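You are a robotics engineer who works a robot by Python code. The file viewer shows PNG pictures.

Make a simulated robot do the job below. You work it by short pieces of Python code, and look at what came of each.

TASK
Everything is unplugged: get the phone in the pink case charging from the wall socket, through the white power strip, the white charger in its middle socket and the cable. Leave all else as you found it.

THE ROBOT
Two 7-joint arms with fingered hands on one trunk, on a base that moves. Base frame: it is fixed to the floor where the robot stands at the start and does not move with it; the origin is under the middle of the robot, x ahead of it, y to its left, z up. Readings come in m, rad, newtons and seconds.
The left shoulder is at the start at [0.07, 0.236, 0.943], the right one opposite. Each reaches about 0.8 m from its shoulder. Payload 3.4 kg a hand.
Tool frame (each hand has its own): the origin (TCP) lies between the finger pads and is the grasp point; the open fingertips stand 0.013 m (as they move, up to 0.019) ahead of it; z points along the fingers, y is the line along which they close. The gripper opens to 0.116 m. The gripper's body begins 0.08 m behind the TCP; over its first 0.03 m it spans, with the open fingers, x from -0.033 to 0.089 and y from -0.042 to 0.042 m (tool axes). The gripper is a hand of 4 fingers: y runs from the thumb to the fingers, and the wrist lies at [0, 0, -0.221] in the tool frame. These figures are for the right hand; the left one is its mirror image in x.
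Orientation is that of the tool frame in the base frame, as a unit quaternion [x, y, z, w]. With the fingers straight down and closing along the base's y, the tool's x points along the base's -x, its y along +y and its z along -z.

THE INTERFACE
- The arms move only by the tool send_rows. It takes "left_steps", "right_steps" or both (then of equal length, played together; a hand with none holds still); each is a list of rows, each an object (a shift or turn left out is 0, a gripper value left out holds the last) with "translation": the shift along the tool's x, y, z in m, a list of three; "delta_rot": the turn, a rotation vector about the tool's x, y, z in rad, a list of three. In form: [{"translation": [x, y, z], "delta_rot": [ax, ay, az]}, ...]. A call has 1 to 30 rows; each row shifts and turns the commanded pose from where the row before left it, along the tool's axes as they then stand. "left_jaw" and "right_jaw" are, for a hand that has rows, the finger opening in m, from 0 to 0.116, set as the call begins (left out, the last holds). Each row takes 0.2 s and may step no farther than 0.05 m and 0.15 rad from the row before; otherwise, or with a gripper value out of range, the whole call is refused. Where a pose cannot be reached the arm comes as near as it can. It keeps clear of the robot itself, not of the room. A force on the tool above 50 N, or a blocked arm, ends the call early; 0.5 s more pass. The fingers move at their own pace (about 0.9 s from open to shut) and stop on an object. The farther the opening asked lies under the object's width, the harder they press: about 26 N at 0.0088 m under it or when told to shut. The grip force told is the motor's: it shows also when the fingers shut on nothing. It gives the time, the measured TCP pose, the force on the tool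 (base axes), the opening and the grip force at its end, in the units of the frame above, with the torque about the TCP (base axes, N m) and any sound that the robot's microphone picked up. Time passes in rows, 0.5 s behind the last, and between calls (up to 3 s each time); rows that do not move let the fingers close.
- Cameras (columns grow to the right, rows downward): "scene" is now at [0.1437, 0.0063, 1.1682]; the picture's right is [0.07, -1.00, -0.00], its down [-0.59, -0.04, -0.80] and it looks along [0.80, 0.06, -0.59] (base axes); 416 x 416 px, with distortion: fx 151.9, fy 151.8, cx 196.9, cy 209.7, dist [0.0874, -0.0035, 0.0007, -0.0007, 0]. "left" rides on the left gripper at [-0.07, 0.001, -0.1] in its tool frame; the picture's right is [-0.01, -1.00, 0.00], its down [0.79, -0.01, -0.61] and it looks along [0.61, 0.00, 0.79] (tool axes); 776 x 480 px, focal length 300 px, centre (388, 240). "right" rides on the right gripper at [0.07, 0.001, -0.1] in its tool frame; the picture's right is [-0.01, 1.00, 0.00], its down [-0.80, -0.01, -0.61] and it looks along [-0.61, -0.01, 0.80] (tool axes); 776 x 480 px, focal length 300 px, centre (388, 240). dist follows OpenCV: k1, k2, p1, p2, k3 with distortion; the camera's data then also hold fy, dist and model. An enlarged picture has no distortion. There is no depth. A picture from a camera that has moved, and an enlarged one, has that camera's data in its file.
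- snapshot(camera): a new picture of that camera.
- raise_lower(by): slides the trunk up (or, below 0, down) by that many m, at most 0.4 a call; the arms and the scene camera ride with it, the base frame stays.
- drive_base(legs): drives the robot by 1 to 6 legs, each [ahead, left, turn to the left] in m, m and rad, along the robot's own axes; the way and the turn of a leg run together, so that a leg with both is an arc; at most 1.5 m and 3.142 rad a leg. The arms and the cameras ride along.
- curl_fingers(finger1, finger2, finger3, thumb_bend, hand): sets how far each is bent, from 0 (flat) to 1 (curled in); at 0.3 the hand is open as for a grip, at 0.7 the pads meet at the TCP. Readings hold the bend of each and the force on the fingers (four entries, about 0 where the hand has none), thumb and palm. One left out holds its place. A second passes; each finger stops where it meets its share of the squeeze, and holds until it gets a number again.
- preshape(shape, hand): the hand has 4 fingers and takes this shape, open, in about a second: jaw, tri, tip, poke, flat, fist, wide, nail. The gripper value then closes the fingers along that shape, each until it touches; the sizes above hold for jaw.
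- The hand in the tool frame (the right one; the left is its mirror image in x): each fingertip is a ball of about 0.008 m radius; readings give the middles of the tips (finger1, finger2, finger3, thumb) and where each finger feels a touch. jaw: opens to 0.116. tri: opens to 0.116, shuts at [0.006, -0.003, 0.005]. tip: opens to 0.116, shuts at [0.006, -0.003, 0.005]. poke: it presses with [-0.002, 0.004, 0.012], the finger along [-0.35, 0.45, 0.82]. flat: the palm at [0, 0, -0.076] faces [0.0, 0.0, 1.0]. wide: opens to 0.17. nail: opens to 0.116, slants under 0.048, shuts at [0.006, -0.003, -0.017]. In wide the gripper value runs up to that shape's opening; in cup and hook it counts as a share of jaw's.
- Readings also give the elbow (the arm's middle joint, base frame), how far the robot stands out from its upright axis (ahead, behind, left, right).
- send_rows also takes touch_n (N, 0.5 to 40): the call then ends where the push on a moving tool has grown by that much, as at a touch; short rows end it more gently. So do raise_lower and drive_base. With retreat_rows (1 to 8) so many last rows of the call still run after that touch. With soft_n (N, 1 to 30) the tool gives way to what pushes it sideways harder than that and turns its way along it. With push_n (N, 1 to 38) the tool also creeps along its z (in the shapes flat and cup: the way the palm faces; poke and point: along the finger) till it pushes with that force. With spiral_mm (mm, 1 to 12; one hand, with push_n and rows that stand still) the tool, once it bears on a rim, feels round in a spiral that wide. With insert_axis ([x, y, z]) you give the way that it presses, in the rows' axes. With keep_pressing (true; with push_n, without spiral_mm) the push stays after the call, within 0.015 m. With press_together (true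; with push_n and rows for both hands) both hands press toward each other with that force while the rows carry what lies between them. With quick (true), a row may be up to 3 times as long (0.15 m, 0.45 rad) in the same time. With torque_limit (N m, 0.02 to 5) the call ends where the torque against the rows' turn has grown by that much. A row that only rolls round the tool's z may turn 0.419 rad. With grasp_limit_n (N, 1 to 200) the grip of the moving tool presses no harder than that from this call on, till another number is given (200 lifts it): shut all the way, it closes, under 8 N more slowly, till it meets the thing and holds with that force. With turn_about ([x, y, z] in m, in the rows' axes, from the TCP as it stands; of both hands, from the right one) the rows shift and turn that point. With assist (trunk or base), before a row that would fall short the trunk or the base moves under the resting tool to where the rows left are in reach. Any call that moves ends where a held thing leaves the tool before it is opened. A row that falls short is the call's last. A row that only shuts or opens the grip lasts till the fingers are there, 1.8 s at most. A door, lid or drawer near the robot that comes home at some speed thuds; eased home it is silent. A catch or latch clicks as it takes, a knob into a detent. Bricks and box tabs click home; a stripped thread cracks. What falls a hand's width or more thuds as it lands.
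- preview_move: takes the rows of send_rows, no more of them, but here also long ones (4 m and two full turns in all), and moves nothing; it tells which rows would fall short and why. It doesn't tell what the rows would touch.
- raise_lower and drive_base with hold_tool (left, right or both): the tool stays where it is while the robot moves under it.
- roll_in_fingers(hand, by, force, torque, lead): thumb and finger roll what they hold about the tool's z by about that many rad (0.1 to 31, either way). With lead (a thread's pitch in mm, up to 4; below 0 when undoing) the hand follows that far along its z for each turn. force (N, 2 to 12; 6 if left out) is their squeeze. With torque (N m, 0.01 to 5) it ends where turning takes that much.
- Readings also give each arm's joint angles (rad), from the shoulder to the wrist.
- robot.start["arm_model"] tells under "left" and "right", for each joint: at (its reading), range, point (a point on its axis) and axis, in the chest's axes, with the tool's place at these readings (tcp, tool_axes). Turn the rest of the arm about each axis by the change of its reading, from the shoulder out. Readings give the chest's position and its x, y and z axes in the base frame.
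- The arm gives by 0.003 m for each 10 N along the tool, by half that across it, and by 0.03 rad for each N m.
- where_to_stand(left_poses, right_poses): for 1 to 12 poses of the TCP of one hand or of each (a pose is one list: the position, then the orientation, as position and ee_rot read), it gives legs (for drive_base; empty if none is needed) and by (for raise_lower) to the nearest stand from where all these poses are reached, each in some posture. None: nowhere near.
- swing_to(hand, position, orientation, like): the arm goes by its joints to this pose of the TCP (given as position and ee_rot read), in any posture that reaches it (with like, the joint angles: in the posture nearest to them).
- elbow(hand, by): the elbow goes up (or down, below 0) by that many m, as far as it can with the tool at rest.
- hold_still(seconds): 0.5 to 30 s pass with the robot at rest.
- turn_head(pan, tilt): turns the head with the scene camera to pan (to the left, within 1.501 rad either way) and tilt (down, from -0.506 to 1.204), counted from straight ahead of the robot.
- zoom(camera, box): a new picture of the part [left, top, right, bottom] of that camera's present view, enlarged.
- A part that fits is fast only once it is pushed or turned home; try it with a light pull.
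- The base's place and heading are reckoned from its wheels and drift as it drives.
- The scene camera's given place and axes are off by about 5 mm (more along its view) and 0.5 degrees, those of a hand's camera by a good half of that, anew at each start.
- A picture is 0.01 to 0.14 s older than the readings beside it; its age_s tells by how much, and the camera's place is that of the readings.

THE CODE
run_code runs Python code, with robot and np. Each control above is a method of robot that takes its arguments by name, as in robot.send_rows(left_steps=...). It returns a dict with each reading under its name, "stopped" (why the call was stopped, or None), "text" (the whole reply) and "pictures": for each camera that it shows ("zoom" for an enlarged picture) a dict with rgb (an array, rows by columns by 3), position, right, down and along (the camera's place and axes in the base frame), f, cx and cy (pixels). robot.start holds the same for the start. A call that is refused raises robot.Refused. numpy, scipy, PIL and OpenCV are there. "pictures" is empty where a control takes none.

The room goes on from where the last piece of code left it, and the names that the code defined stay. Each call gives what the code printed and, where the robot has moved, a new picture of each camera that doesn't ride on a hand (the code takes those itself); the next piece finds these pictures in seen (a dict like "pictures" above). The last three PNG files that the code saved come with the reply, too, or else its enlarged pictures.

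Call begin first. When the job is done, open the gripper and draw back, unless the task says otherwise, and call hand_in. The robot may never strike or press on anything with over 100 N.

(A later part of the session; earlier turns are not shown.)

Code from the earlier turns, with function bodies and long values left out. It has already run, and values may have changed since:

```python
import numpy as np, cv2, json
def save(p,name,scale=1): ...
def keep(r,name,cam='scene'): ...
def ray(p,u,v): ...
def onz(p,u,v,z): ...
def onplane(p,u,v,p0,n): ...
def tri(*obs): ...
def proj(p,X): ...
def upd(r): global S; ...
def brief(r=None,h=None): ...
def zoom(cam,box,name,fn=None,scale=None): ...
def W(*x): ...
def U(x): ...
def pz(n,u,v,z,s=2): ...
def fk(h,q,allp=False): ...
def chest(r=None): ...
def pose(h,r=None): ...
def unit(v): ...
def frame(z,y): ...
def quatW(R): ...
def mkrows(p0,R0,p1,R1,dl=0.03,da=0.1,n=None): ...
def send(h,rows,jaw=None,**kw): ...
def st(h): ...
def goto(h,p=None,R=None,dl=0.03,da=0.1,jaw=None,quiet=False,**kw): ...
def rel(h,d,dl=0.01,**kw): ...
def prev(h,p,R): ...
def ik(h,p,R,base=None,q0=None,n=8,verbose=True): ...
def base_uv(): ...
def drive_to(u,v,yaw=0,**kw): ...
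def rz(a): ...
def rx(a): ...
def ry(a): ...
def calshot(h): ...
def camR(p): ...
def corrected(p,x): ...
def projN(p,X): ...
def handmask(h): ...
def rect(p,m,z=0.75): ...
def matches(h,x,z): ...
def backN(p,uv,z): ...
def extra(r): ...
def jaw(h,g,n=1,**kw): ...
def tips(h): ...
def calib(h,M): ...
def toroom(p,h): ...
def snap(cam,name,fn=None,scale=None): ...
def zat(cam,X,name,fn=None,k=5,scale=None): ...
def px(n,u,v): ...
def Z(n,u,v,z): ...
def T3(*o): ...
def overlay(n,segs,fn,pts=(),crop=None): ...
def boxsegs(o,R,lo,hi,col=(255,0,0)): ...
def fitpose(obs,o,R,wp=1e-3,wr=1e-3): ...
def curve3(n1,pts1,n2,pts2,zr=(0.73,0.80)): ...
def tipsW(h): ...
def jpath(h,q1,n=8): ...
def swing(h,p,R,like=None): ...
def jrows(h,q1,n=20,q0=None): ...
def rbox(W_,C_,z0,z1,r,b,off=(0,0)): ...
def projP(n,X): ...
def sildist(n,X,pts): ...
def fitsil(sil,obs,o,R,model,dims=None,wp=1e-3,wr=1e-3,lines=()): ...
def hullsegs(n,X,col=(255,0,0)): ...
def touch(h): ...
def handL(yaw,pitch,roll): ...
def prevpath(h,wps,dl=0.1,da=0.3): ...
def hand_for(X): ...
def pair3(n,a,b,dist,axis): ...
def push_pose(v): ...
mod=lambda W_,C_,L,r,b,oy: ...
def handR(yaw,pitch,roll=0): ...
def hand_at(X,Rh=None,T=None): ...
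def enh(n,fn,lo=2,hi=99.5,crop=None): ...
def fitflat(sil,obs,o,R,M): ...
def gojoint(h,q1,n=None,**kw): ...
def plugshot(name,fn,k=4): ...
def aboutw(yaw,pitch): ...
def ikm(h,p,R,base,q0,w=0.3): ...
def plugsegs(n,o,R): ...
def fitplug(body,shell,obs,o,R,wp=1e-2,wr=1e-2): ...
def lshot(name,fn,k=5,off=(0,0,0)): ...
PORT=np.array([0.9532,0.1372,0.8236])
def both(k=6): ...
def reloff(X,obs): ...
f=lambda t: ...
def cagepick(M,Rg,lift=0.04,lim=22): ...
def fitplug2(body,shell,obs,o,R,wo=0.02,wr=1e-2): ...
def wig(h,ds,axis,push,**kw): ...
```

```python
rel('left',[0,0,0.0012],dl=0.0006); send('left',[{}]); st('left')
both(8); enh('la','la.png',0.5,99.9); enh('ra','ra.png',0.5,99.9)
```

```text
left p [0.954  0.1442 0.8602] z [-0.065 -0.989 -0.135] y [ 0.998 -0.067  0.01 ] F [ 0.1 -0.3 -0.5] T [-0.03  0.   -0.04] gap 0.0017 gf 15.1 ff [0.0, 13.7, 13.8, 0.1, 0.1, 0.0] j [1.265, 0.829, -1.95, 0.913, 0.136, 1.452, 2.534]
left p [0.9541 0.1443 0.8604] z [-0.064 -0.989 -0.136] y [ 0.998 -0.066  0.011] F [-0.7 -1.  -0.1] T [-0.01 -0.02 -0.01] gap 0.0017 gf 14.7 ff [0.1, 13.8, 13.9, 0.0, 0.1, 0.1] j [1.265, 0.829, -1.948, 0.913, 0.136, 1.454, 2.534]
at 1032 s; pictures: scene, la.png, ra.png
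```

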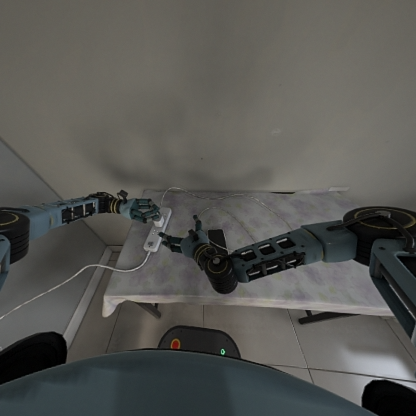

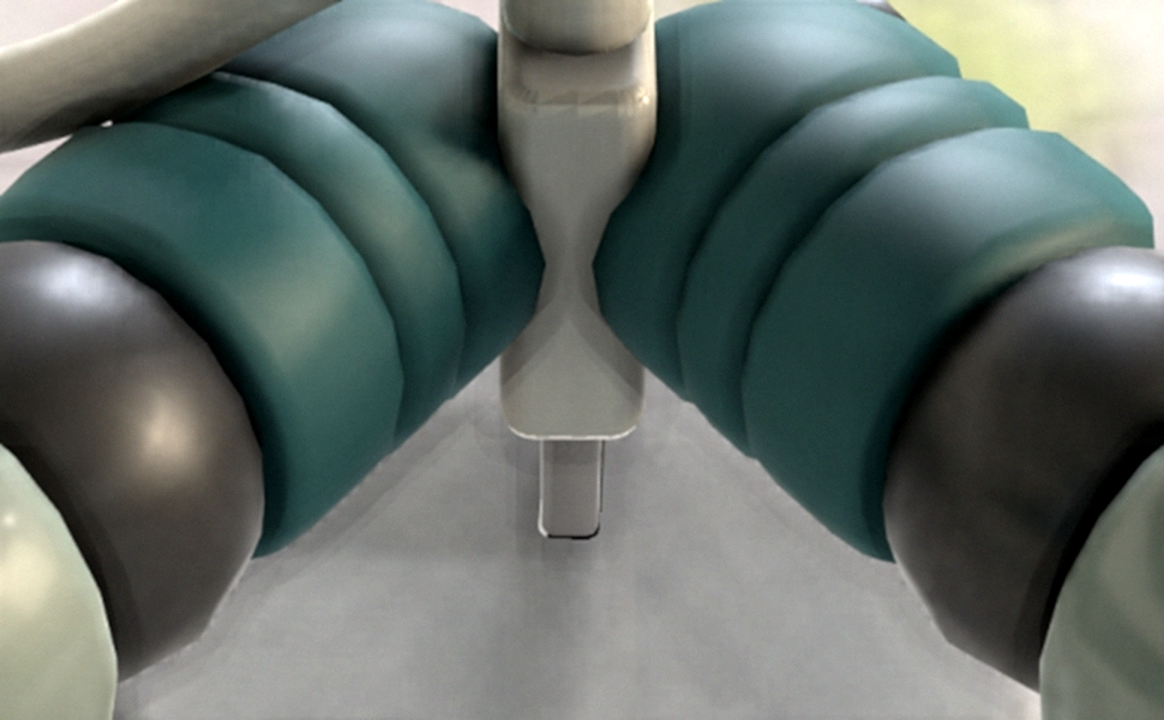

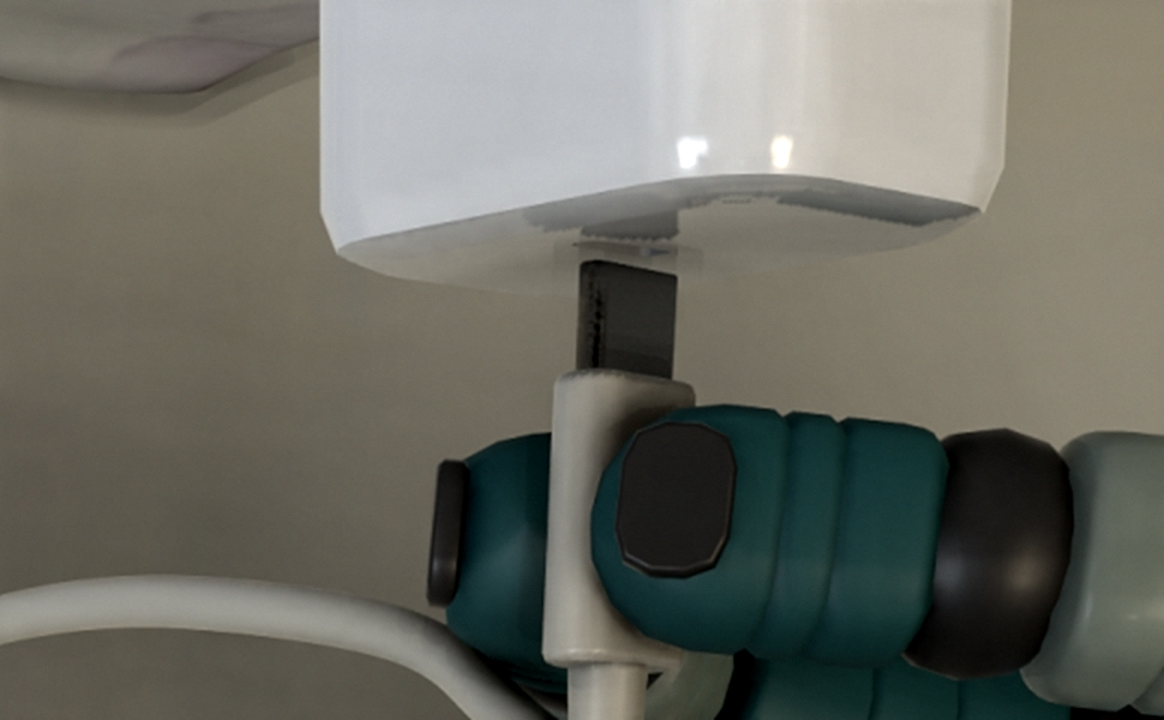

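```python
d=reloff(PORT+[0,0,0.001],[('la',569-569.5,540-535),('ra',622-629,247-267)])
p0,R0=pose('left')
ax=R0.T@np.array([1.0,0,0])
rows=[{'delta_rot':(ax*np.radians(-1.0)).tolist()}]*2+[{}]*2
r=send('left',rows,turn_about=[0.018,0,0.0075]); st('left')
both(8); enh('la','la.png',0.5,99.9); enh('ra','ra.png',0.5,99.9)
```

```text
d mm [-0.05 -0.69 -1.16] res [-0.1 -0.1  0.1 -0.1]
left p [0.9539 0.1443 0.8604] z [-0.071 -0.992 -0.101] y [ 0.997 -0.073  0.012] F [-0.4 -0.7  0.5] T [ 0.02 -0.04  0.  ] gap 0.0017 gf 15.2 ff [0.1, 13.8, 13.8, 0.1, 0.1, 0.0] j [1.237, 0.805, -1.934, 0.864, 0.159, 1.497, 2.524]
at 1033 s; pictures: scene, la.png, ra.png
```

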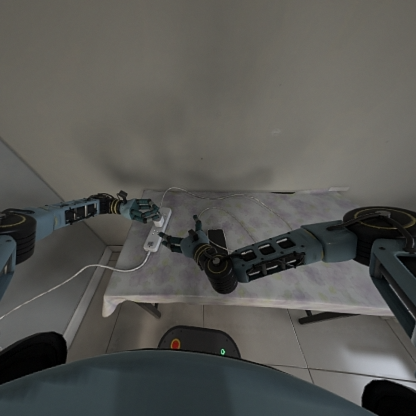

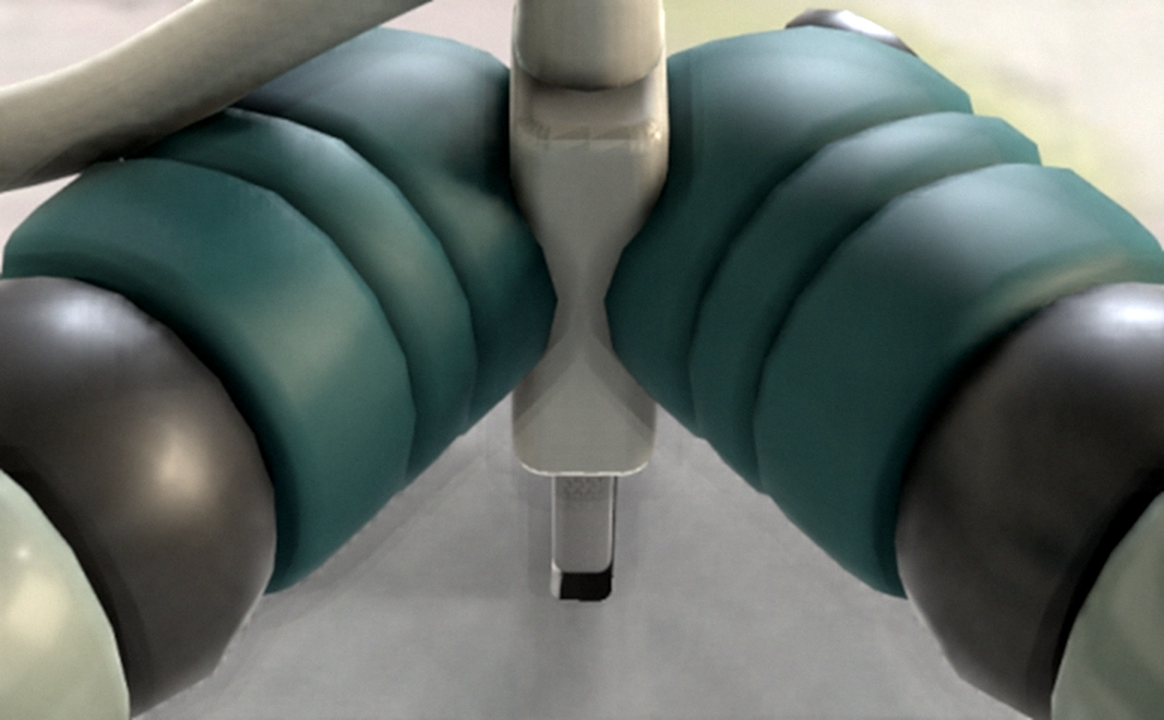

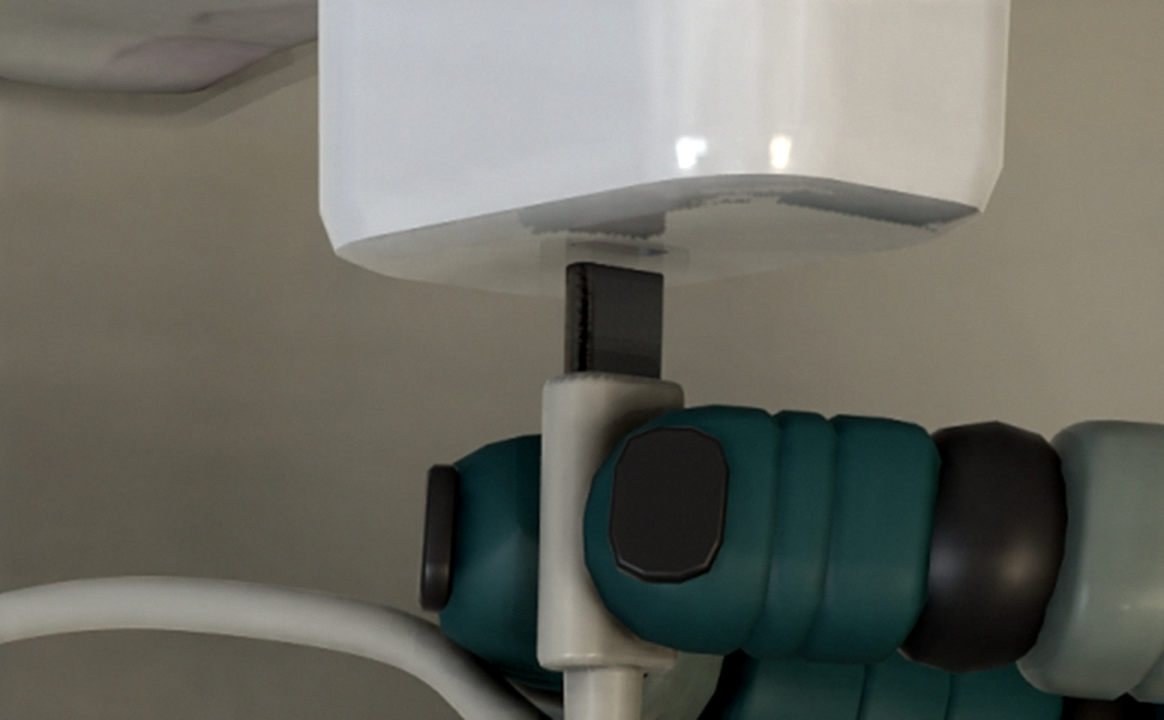

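```python
d=reloff(PORT+[0,0,0.001],[('la',0,601-573),('ra',621-615,247-268)])
wig('left',[(d[0]*1000,d[1]*1000,0)]+[(0,0,0)]*6,[0,0,-1],3.0)
both(8); enh('la','la.png',0.5,99.9); enh('ra','ra.png',0.5,99.9)
```

```text
d mm [ 0.01  0.42 -1.3 ] res [ 0.4  0.4 -0.8  0.4]
left p [0.9545 0.1456 0.8579] z [-0.072 -0.992 -0.1  ] y [ 0.997 -0.074  0.013] F [2.4 0.5 3. ] T [0.   0.   0.01] gap 0.0017 gf 15.0 ff [0.1, 14.3, 13.9, 0.1, 0.0, 0.1] j [1.23, 0.798, -1.932, 0.853, 0.159, 1.503, 2.52]
moved mm [ 0.6  1.3 -2.5]
at 1034 s; pictures: scene, la.png, ra.png
```

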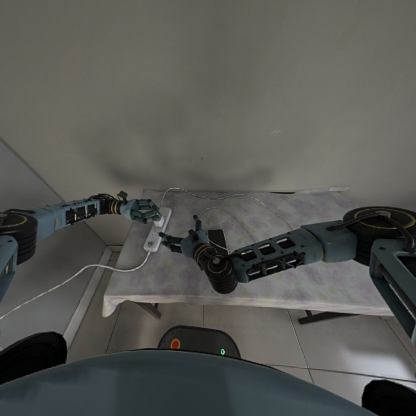

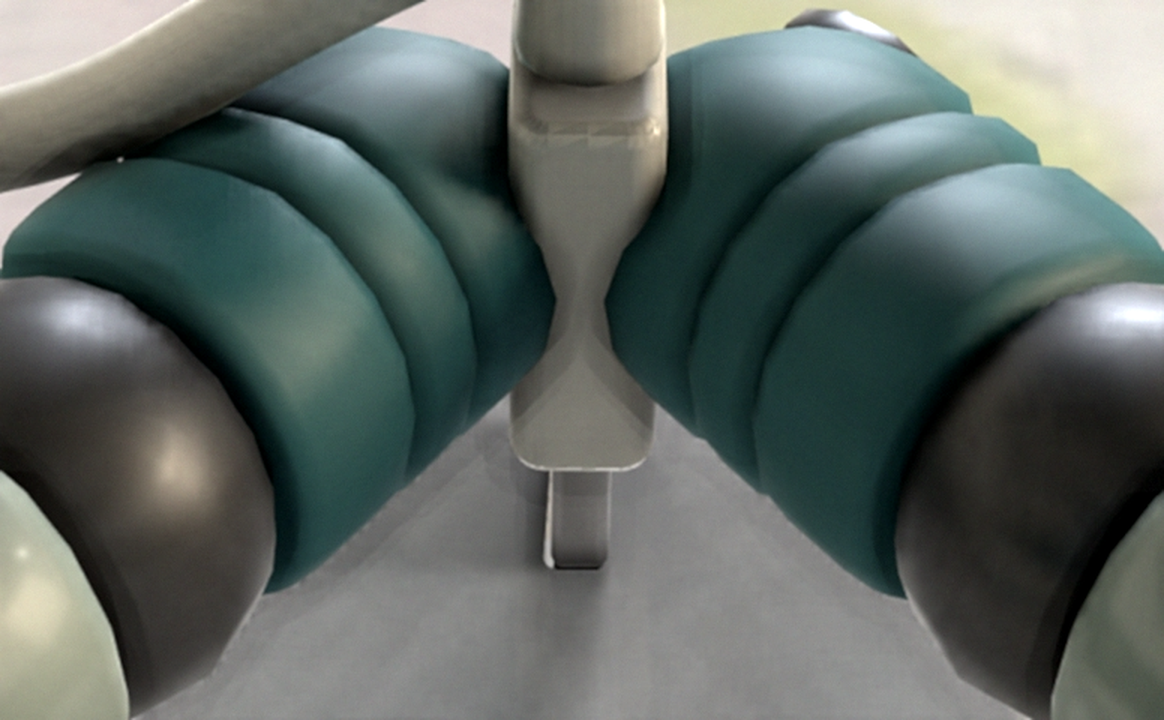

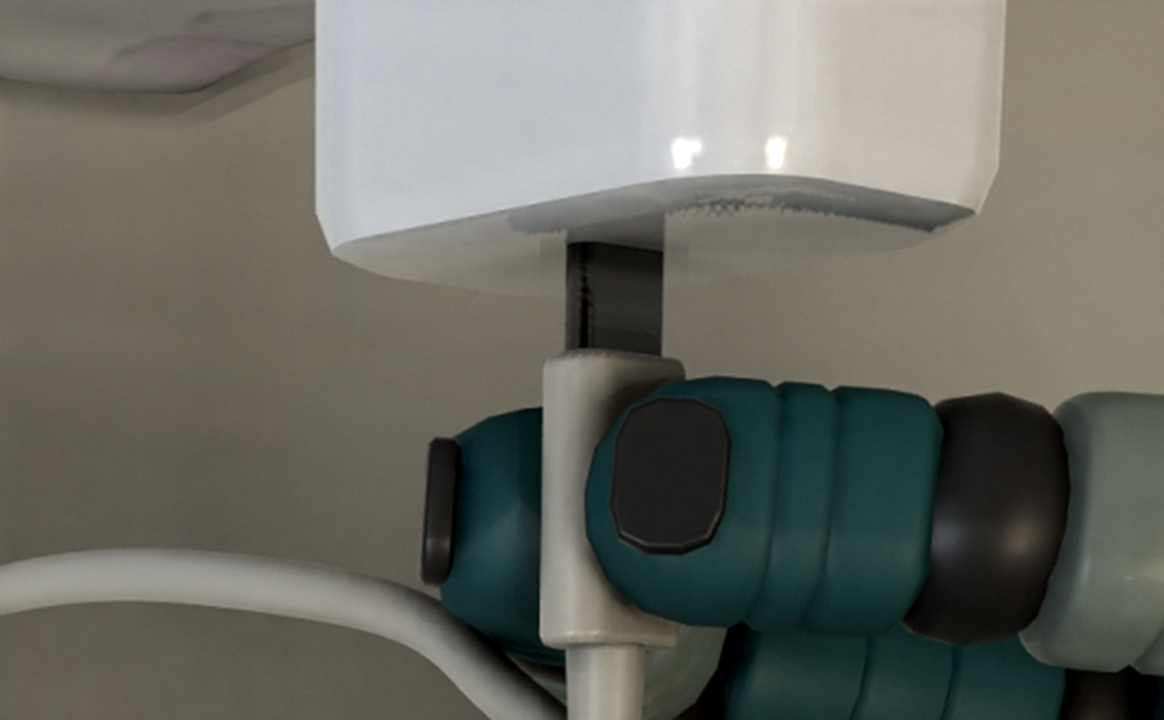

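```python
wig('left',[(0.15,0,0),(0.15,0,0)]+[(0,0,0)]*5,[0,0,-1],6.0)
both(8); enh('la','la.png',0.5,99.9); enh('ra','ra.png',0.5,99.9)
```

```text
left p [0.9552 0.1447 0.8578] z [-0.07  -0.993 -0.098] y [ 0.997 -0.072  0.013] F [-0.7  0.4  5.7] T [ 0.01 -0.04  0.02] gap 0.0017 gf 14.7 ff [0.0, 14.3, 14.3, 0.1, 0.0, 0.0] j [1.225, 0.791, -1.93, 0.838, 0.162, 1.51, 2.519]
moved mm [ 0.8 -0.9 -0.1]
at 1036 s; pictures: scene, la.png, ra.png
```

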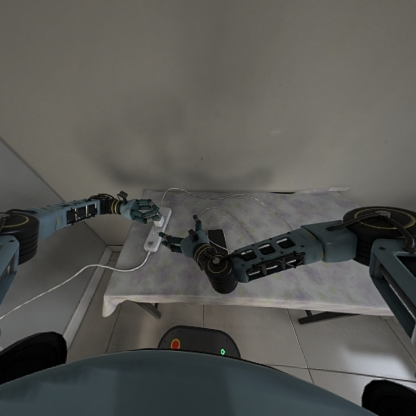

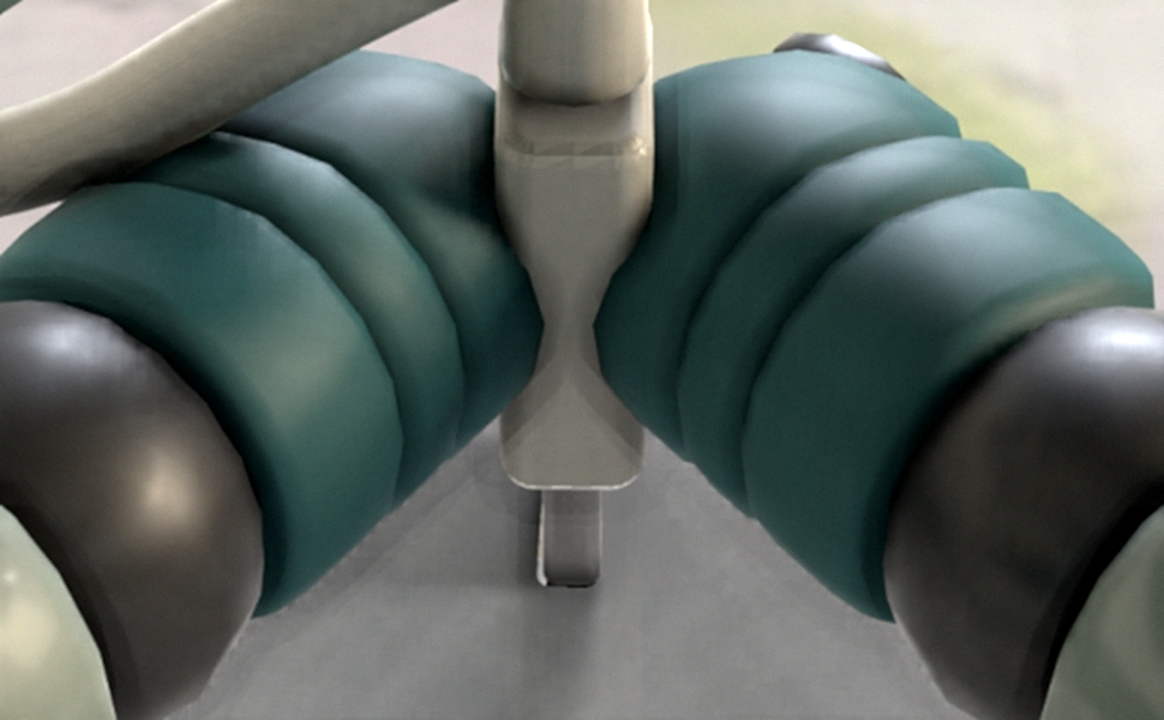

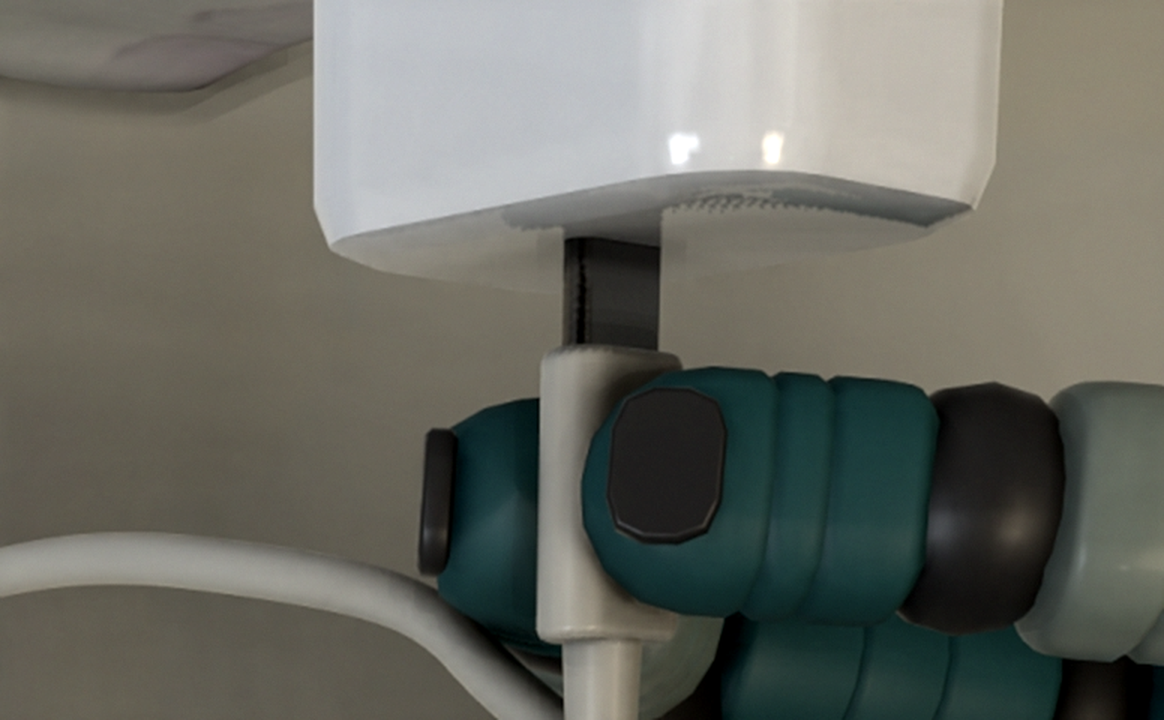

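```python
wig('left',[(0,0,0)]*3+[(0.3,0,0),(-0.6,0,0),(0.3,0,0),(0,0,0),(0,0,0)],[0,0,-1],10.0)
both(8); enh('la','la.png',0.5,99.9); enh('ra','ra.png',0.5,99.9)
```

```text
left p [0.9548 0.144  0.8566] z [-0.073 -0.993 -0.096] y [ 0.997 -0.075  0.014] F [-0.9  1.3 10.9] T [ 0.03  0.03 -0.02] gap 0.0017 gf 15.4 ff [0.0, 14.5, 15.0, 0.0, 0.1, 0.0] j [1.216, 0.778, -1.929, 0.817, 0.164, 1.52, 2.515]
moved mm [-0.5 -0.7 -1.2]
at 1038 s; pictures: scene, la.png, ra.png
```

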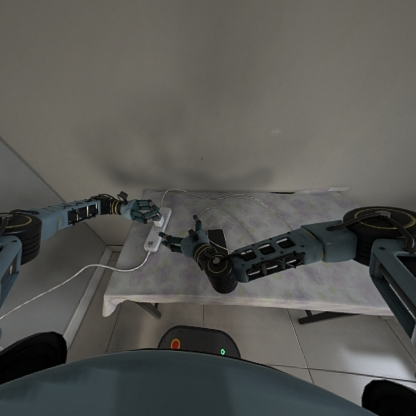

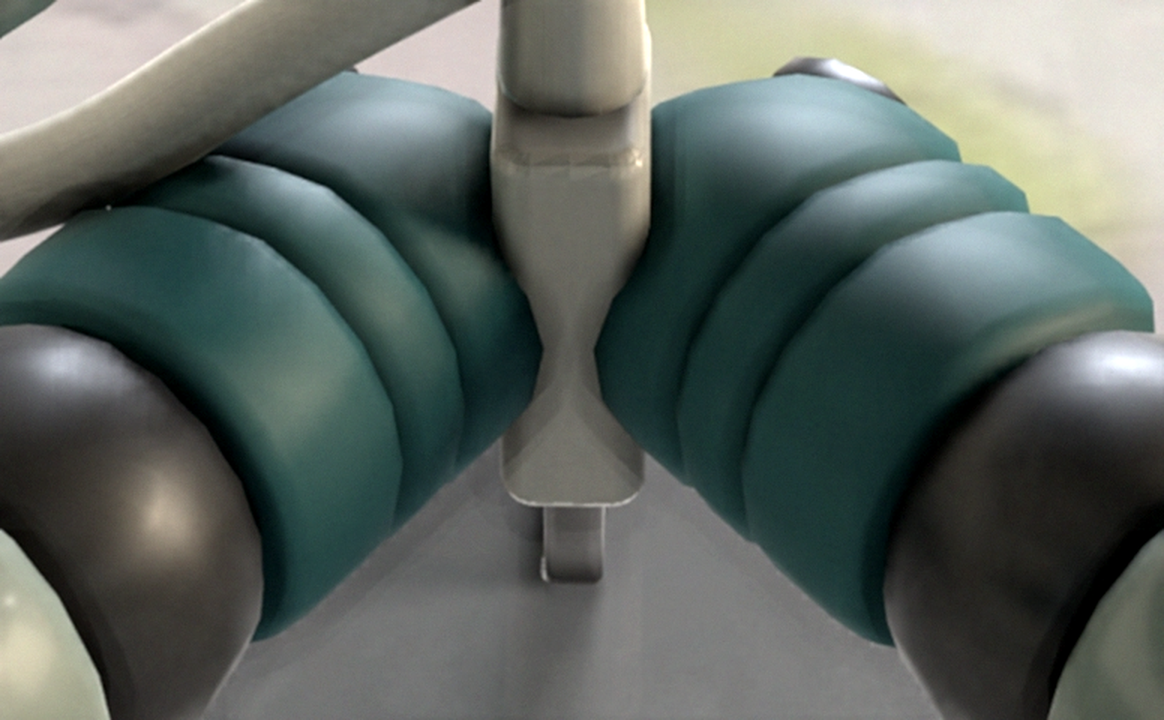

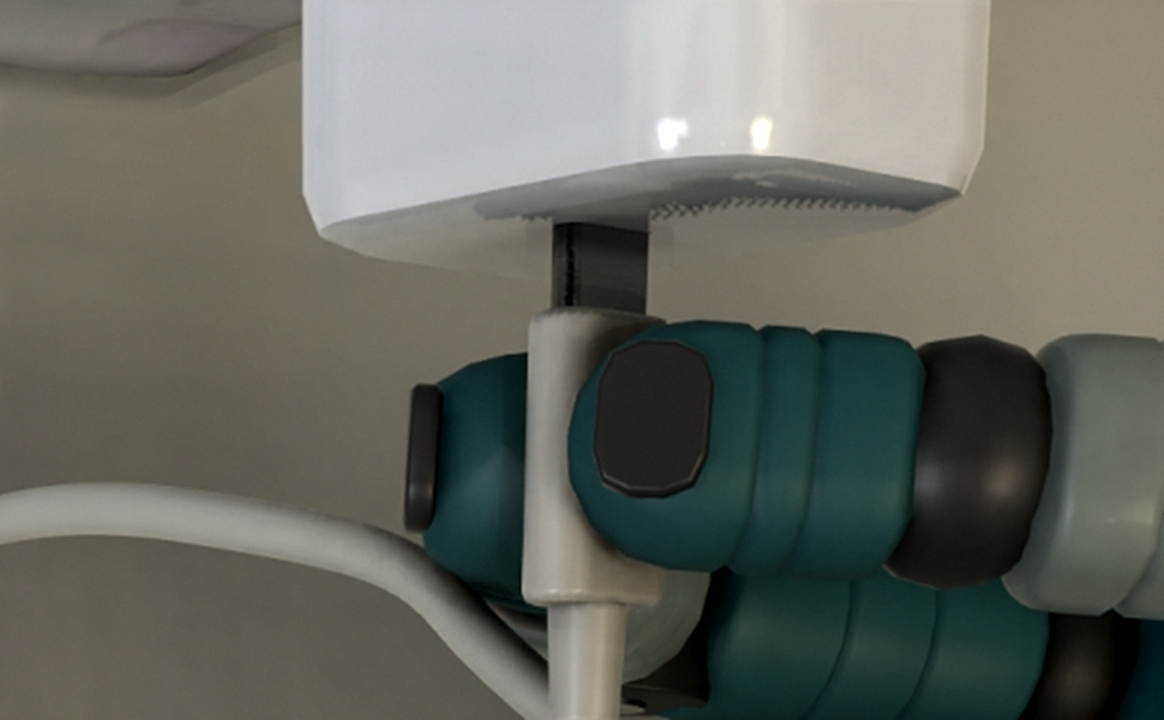

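```python
wig('left',[(-0.2,0,0)]+[(0,0,0)]*2+[(0.3,0,0),(-0.6,0,0),(0.3,0,0),(0,0,0)],[0,0,-1],13.0,grasp_limit_n=20)
both(8); enh('la','la.png',0.5,99.9); enh('ra','ra.png',0.5,99.9)
```

```text
left p [0.9548 0.1443 0.856 ] z [-0.07  -0.993 -0.097] y [ 0.997 -0.072  0.015] F [-0.7  1.7 11.1] T [-0.02  0.06  0.  ] gap 0.0018 gf 20.0 ff [0.0, 18.8, 19.2, 0.0, 0.0, 0.1] j [1.213, 0.775, -1.927, 0.812, 0.164, 1.522, 2.515]
moved mm [ 0.   0.3 -0.6]
at 1040 s; pictures: scene, la.png, ra.png
```

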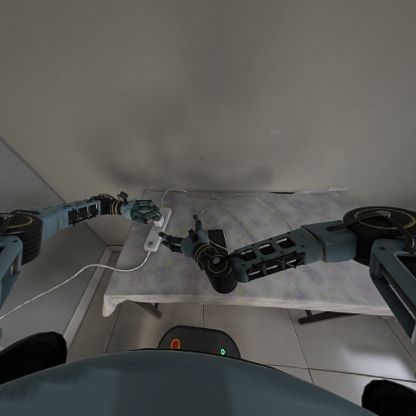

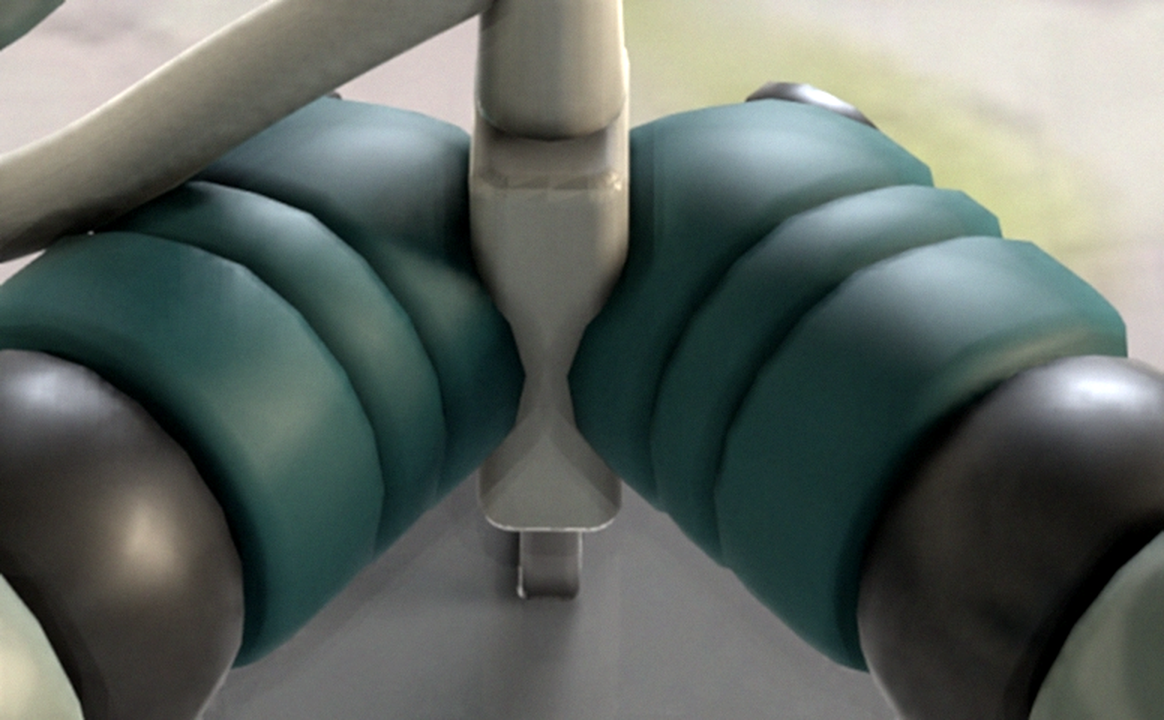

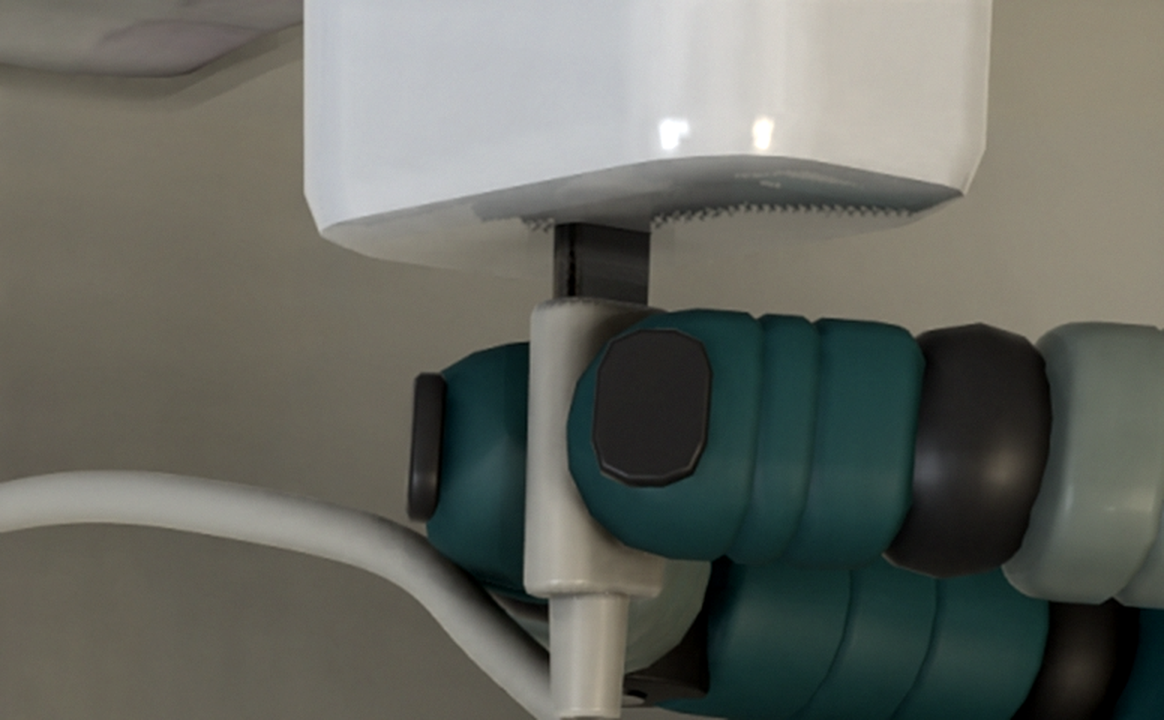

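```python
wig('left',[(0,0,0)]*3+[(0.3,0,0),(-0.6,0,0),(0.3,0,0)]+[(0,0,0)]*5,[0,0,-1],16.0)
both(8); enh('la','la.png',0.5,99.9); enh('ra','ra.png',0.5,99.9)
```

```text
left p [0.9553 0.1449 0.8547] z [-0.072 -0.993 -0.095] y [ 0.997 -0.074  0.02 ] F [-0.2  1.8 15.1] T [-0.    0.01 -0.03] gap 0.0018 gf 20.0 ff [0.0, 19.2, 19.6, 0.1, 0.1, 0.0] j [1.208, 0.768, -1.923, 0.798, 0.164, 1.527, 2.508]
moved mm [ 0.5  0.5 -1.3]
at 1042 s; pictures: scene, la.png, ra.png
```

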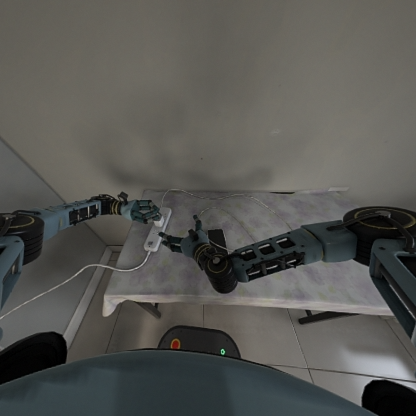

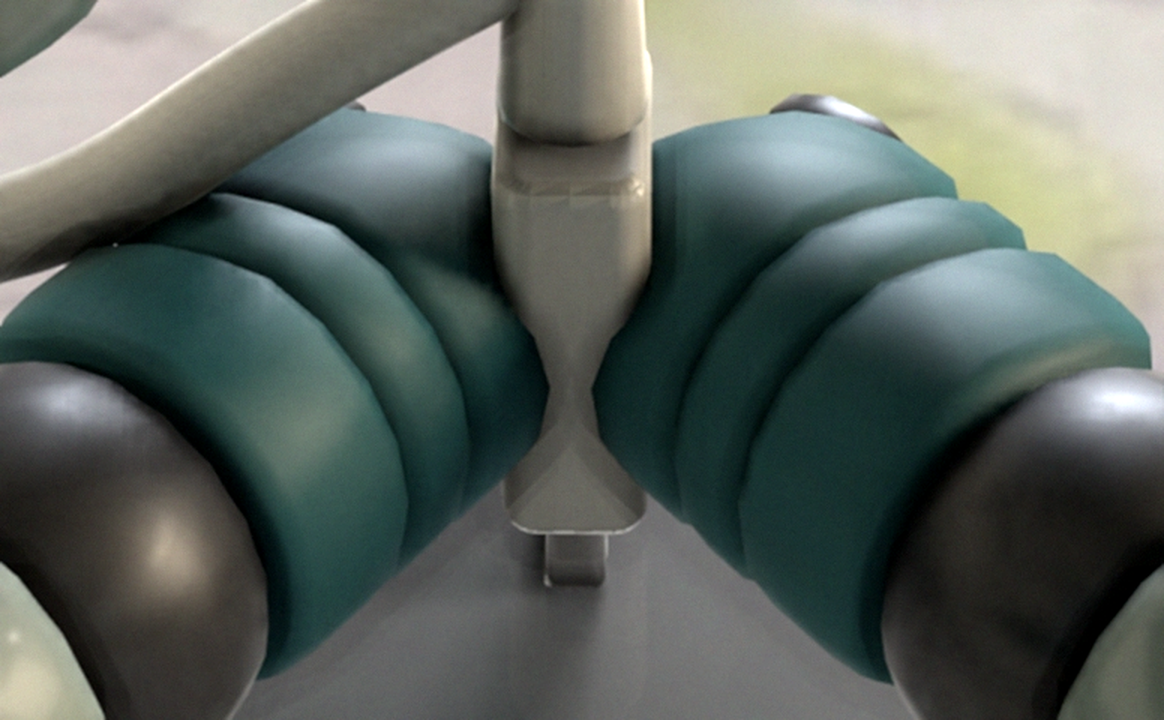

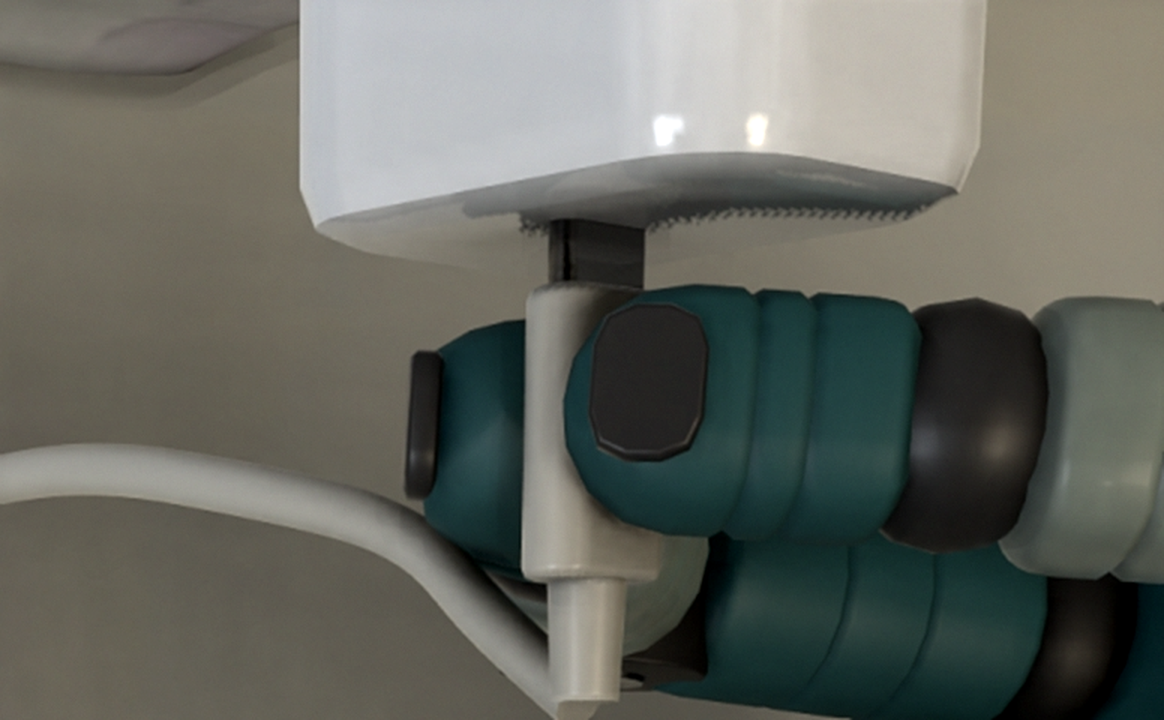

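```python
wig('left',[(0,0,0)]*8,[0,0,-1],1.0)
jaw('left',0.011,3); st('left')
both(8); enh('la','la.png',0.5,99.9); enh('ra','ra.png',0.5,99.9)
```

```text
left p [0.9536 0.1445 0.8547] z [-0.071 -0.992 -0.104] y [ 0.997 -0.073  0.015] F [0.3 0.1 0.1] T [-0.01 -0.   -0.01] gap 0.0017 gf 20.1 ff [0.1, 18.9, 19.0, 0.1, 0.0, 0.0] j [1.222, 0.792, -1.927, 0.84, 0.155, 1.506, 2.517]
moved mm [-1.7 -0.3  0. ]
left p [0.9535 0.1446 0.8547] z [-0.071 -0.992 -0.104] y [ 0.997 -0.073  0.015] F [0.  1.3 0.9] T [0.04 0.01 0.02] gap 0.0113 gf 0.0 ff [0.0, 0.0, 0.0, 0.0, 0.0, 0.0] j [1.222, 0.792, -1.927, 0.841, 0.155, 1.506, 2.515]
at 1046 s; pictures: scene, la.png, ra.png
```

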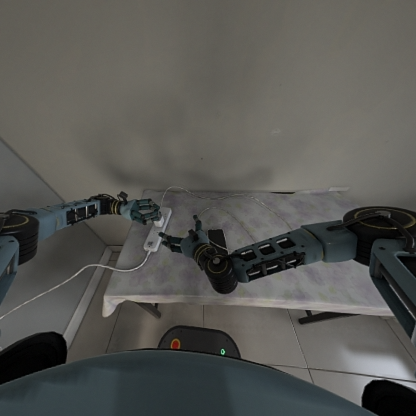

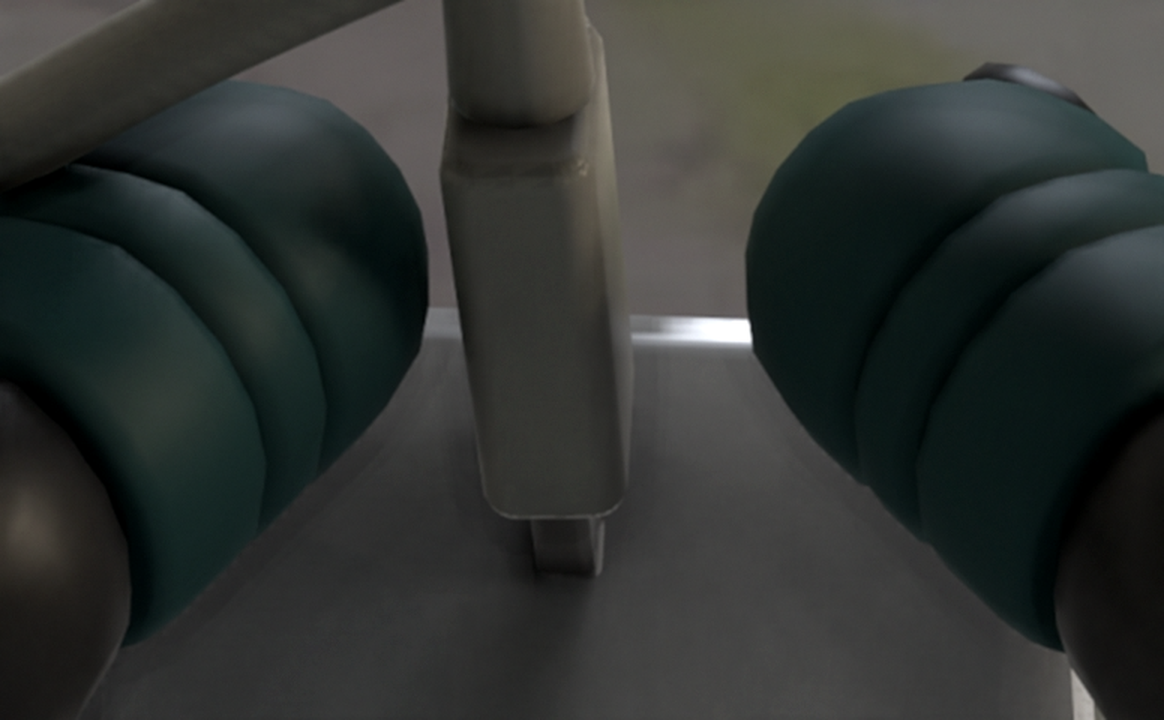

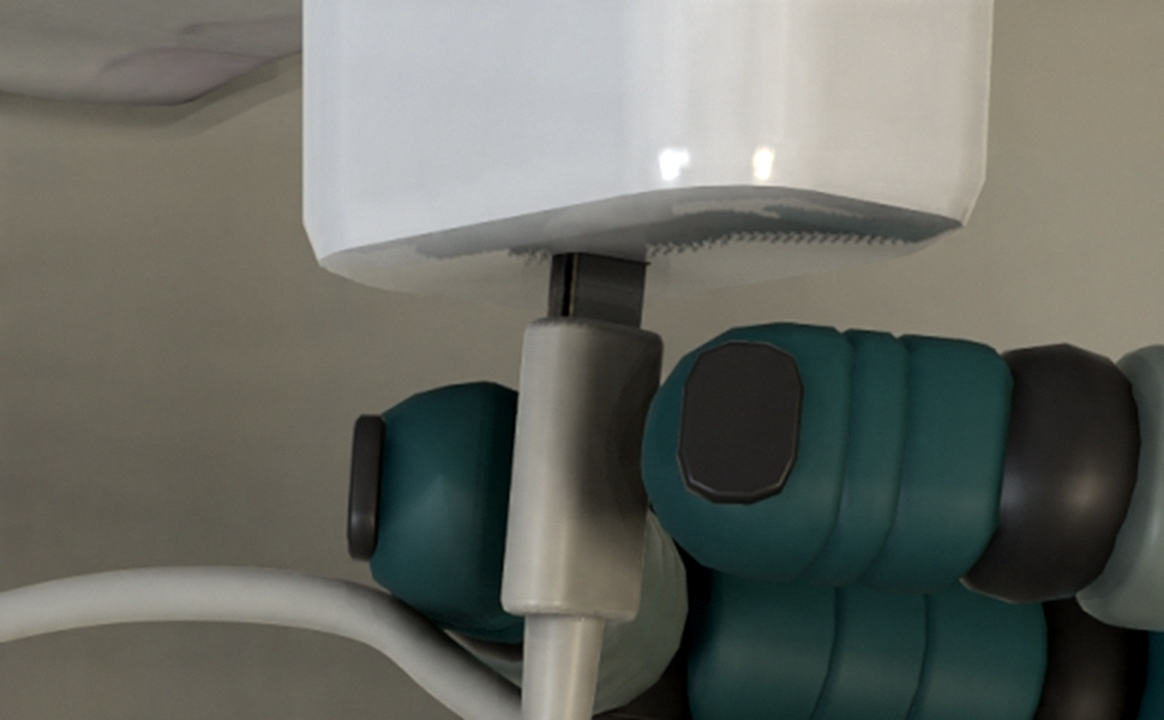

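```python
rel('left',[0.0004,-0.0027,0.0027],dl=0.002)
both(8); enh('ra','ra0.png',0.5,99.9)
jaw('left',0.0,3,grasp_limit_n=24); st('left')
both(8); enh('la','la.png',0.5,99.9); enh('ra','ra.png',0.5,99.9)
```

```text
left p [0.9537 0.1425 0.8582] z [-0.072 -0.992 -0.103] y [ 0.997 -0.074  0.015] F [0.6 0.7 0.3] T [ 0.03 -0.01  0.01] gap 0.0101 gf 0.1 ff [0.0, 0.1, 0.1, 0.0, 0.0, 0.0] j [1.23, 0.798, -1.925, 0.859, 0.154, 1.494, 2.522]
left p [0.9538 0.1423 0.858 ] z [-0.072 -0.992 -0.103] y [ 0.997 -0.074  0.015] F [-0.9 -0.4 -0.7] T [-0.06  0.04 -0.04] gap 0.0 gf 23.6 ff [0.0, 19.4, 20.2, 0.0, 0.0, 0.0] j [1.229, 0.796, -1.925, 0.857, 0.154, 1.494, 2.522]
at 1050 s; pictures: scene, ra0.png, la.png, ra.png
```

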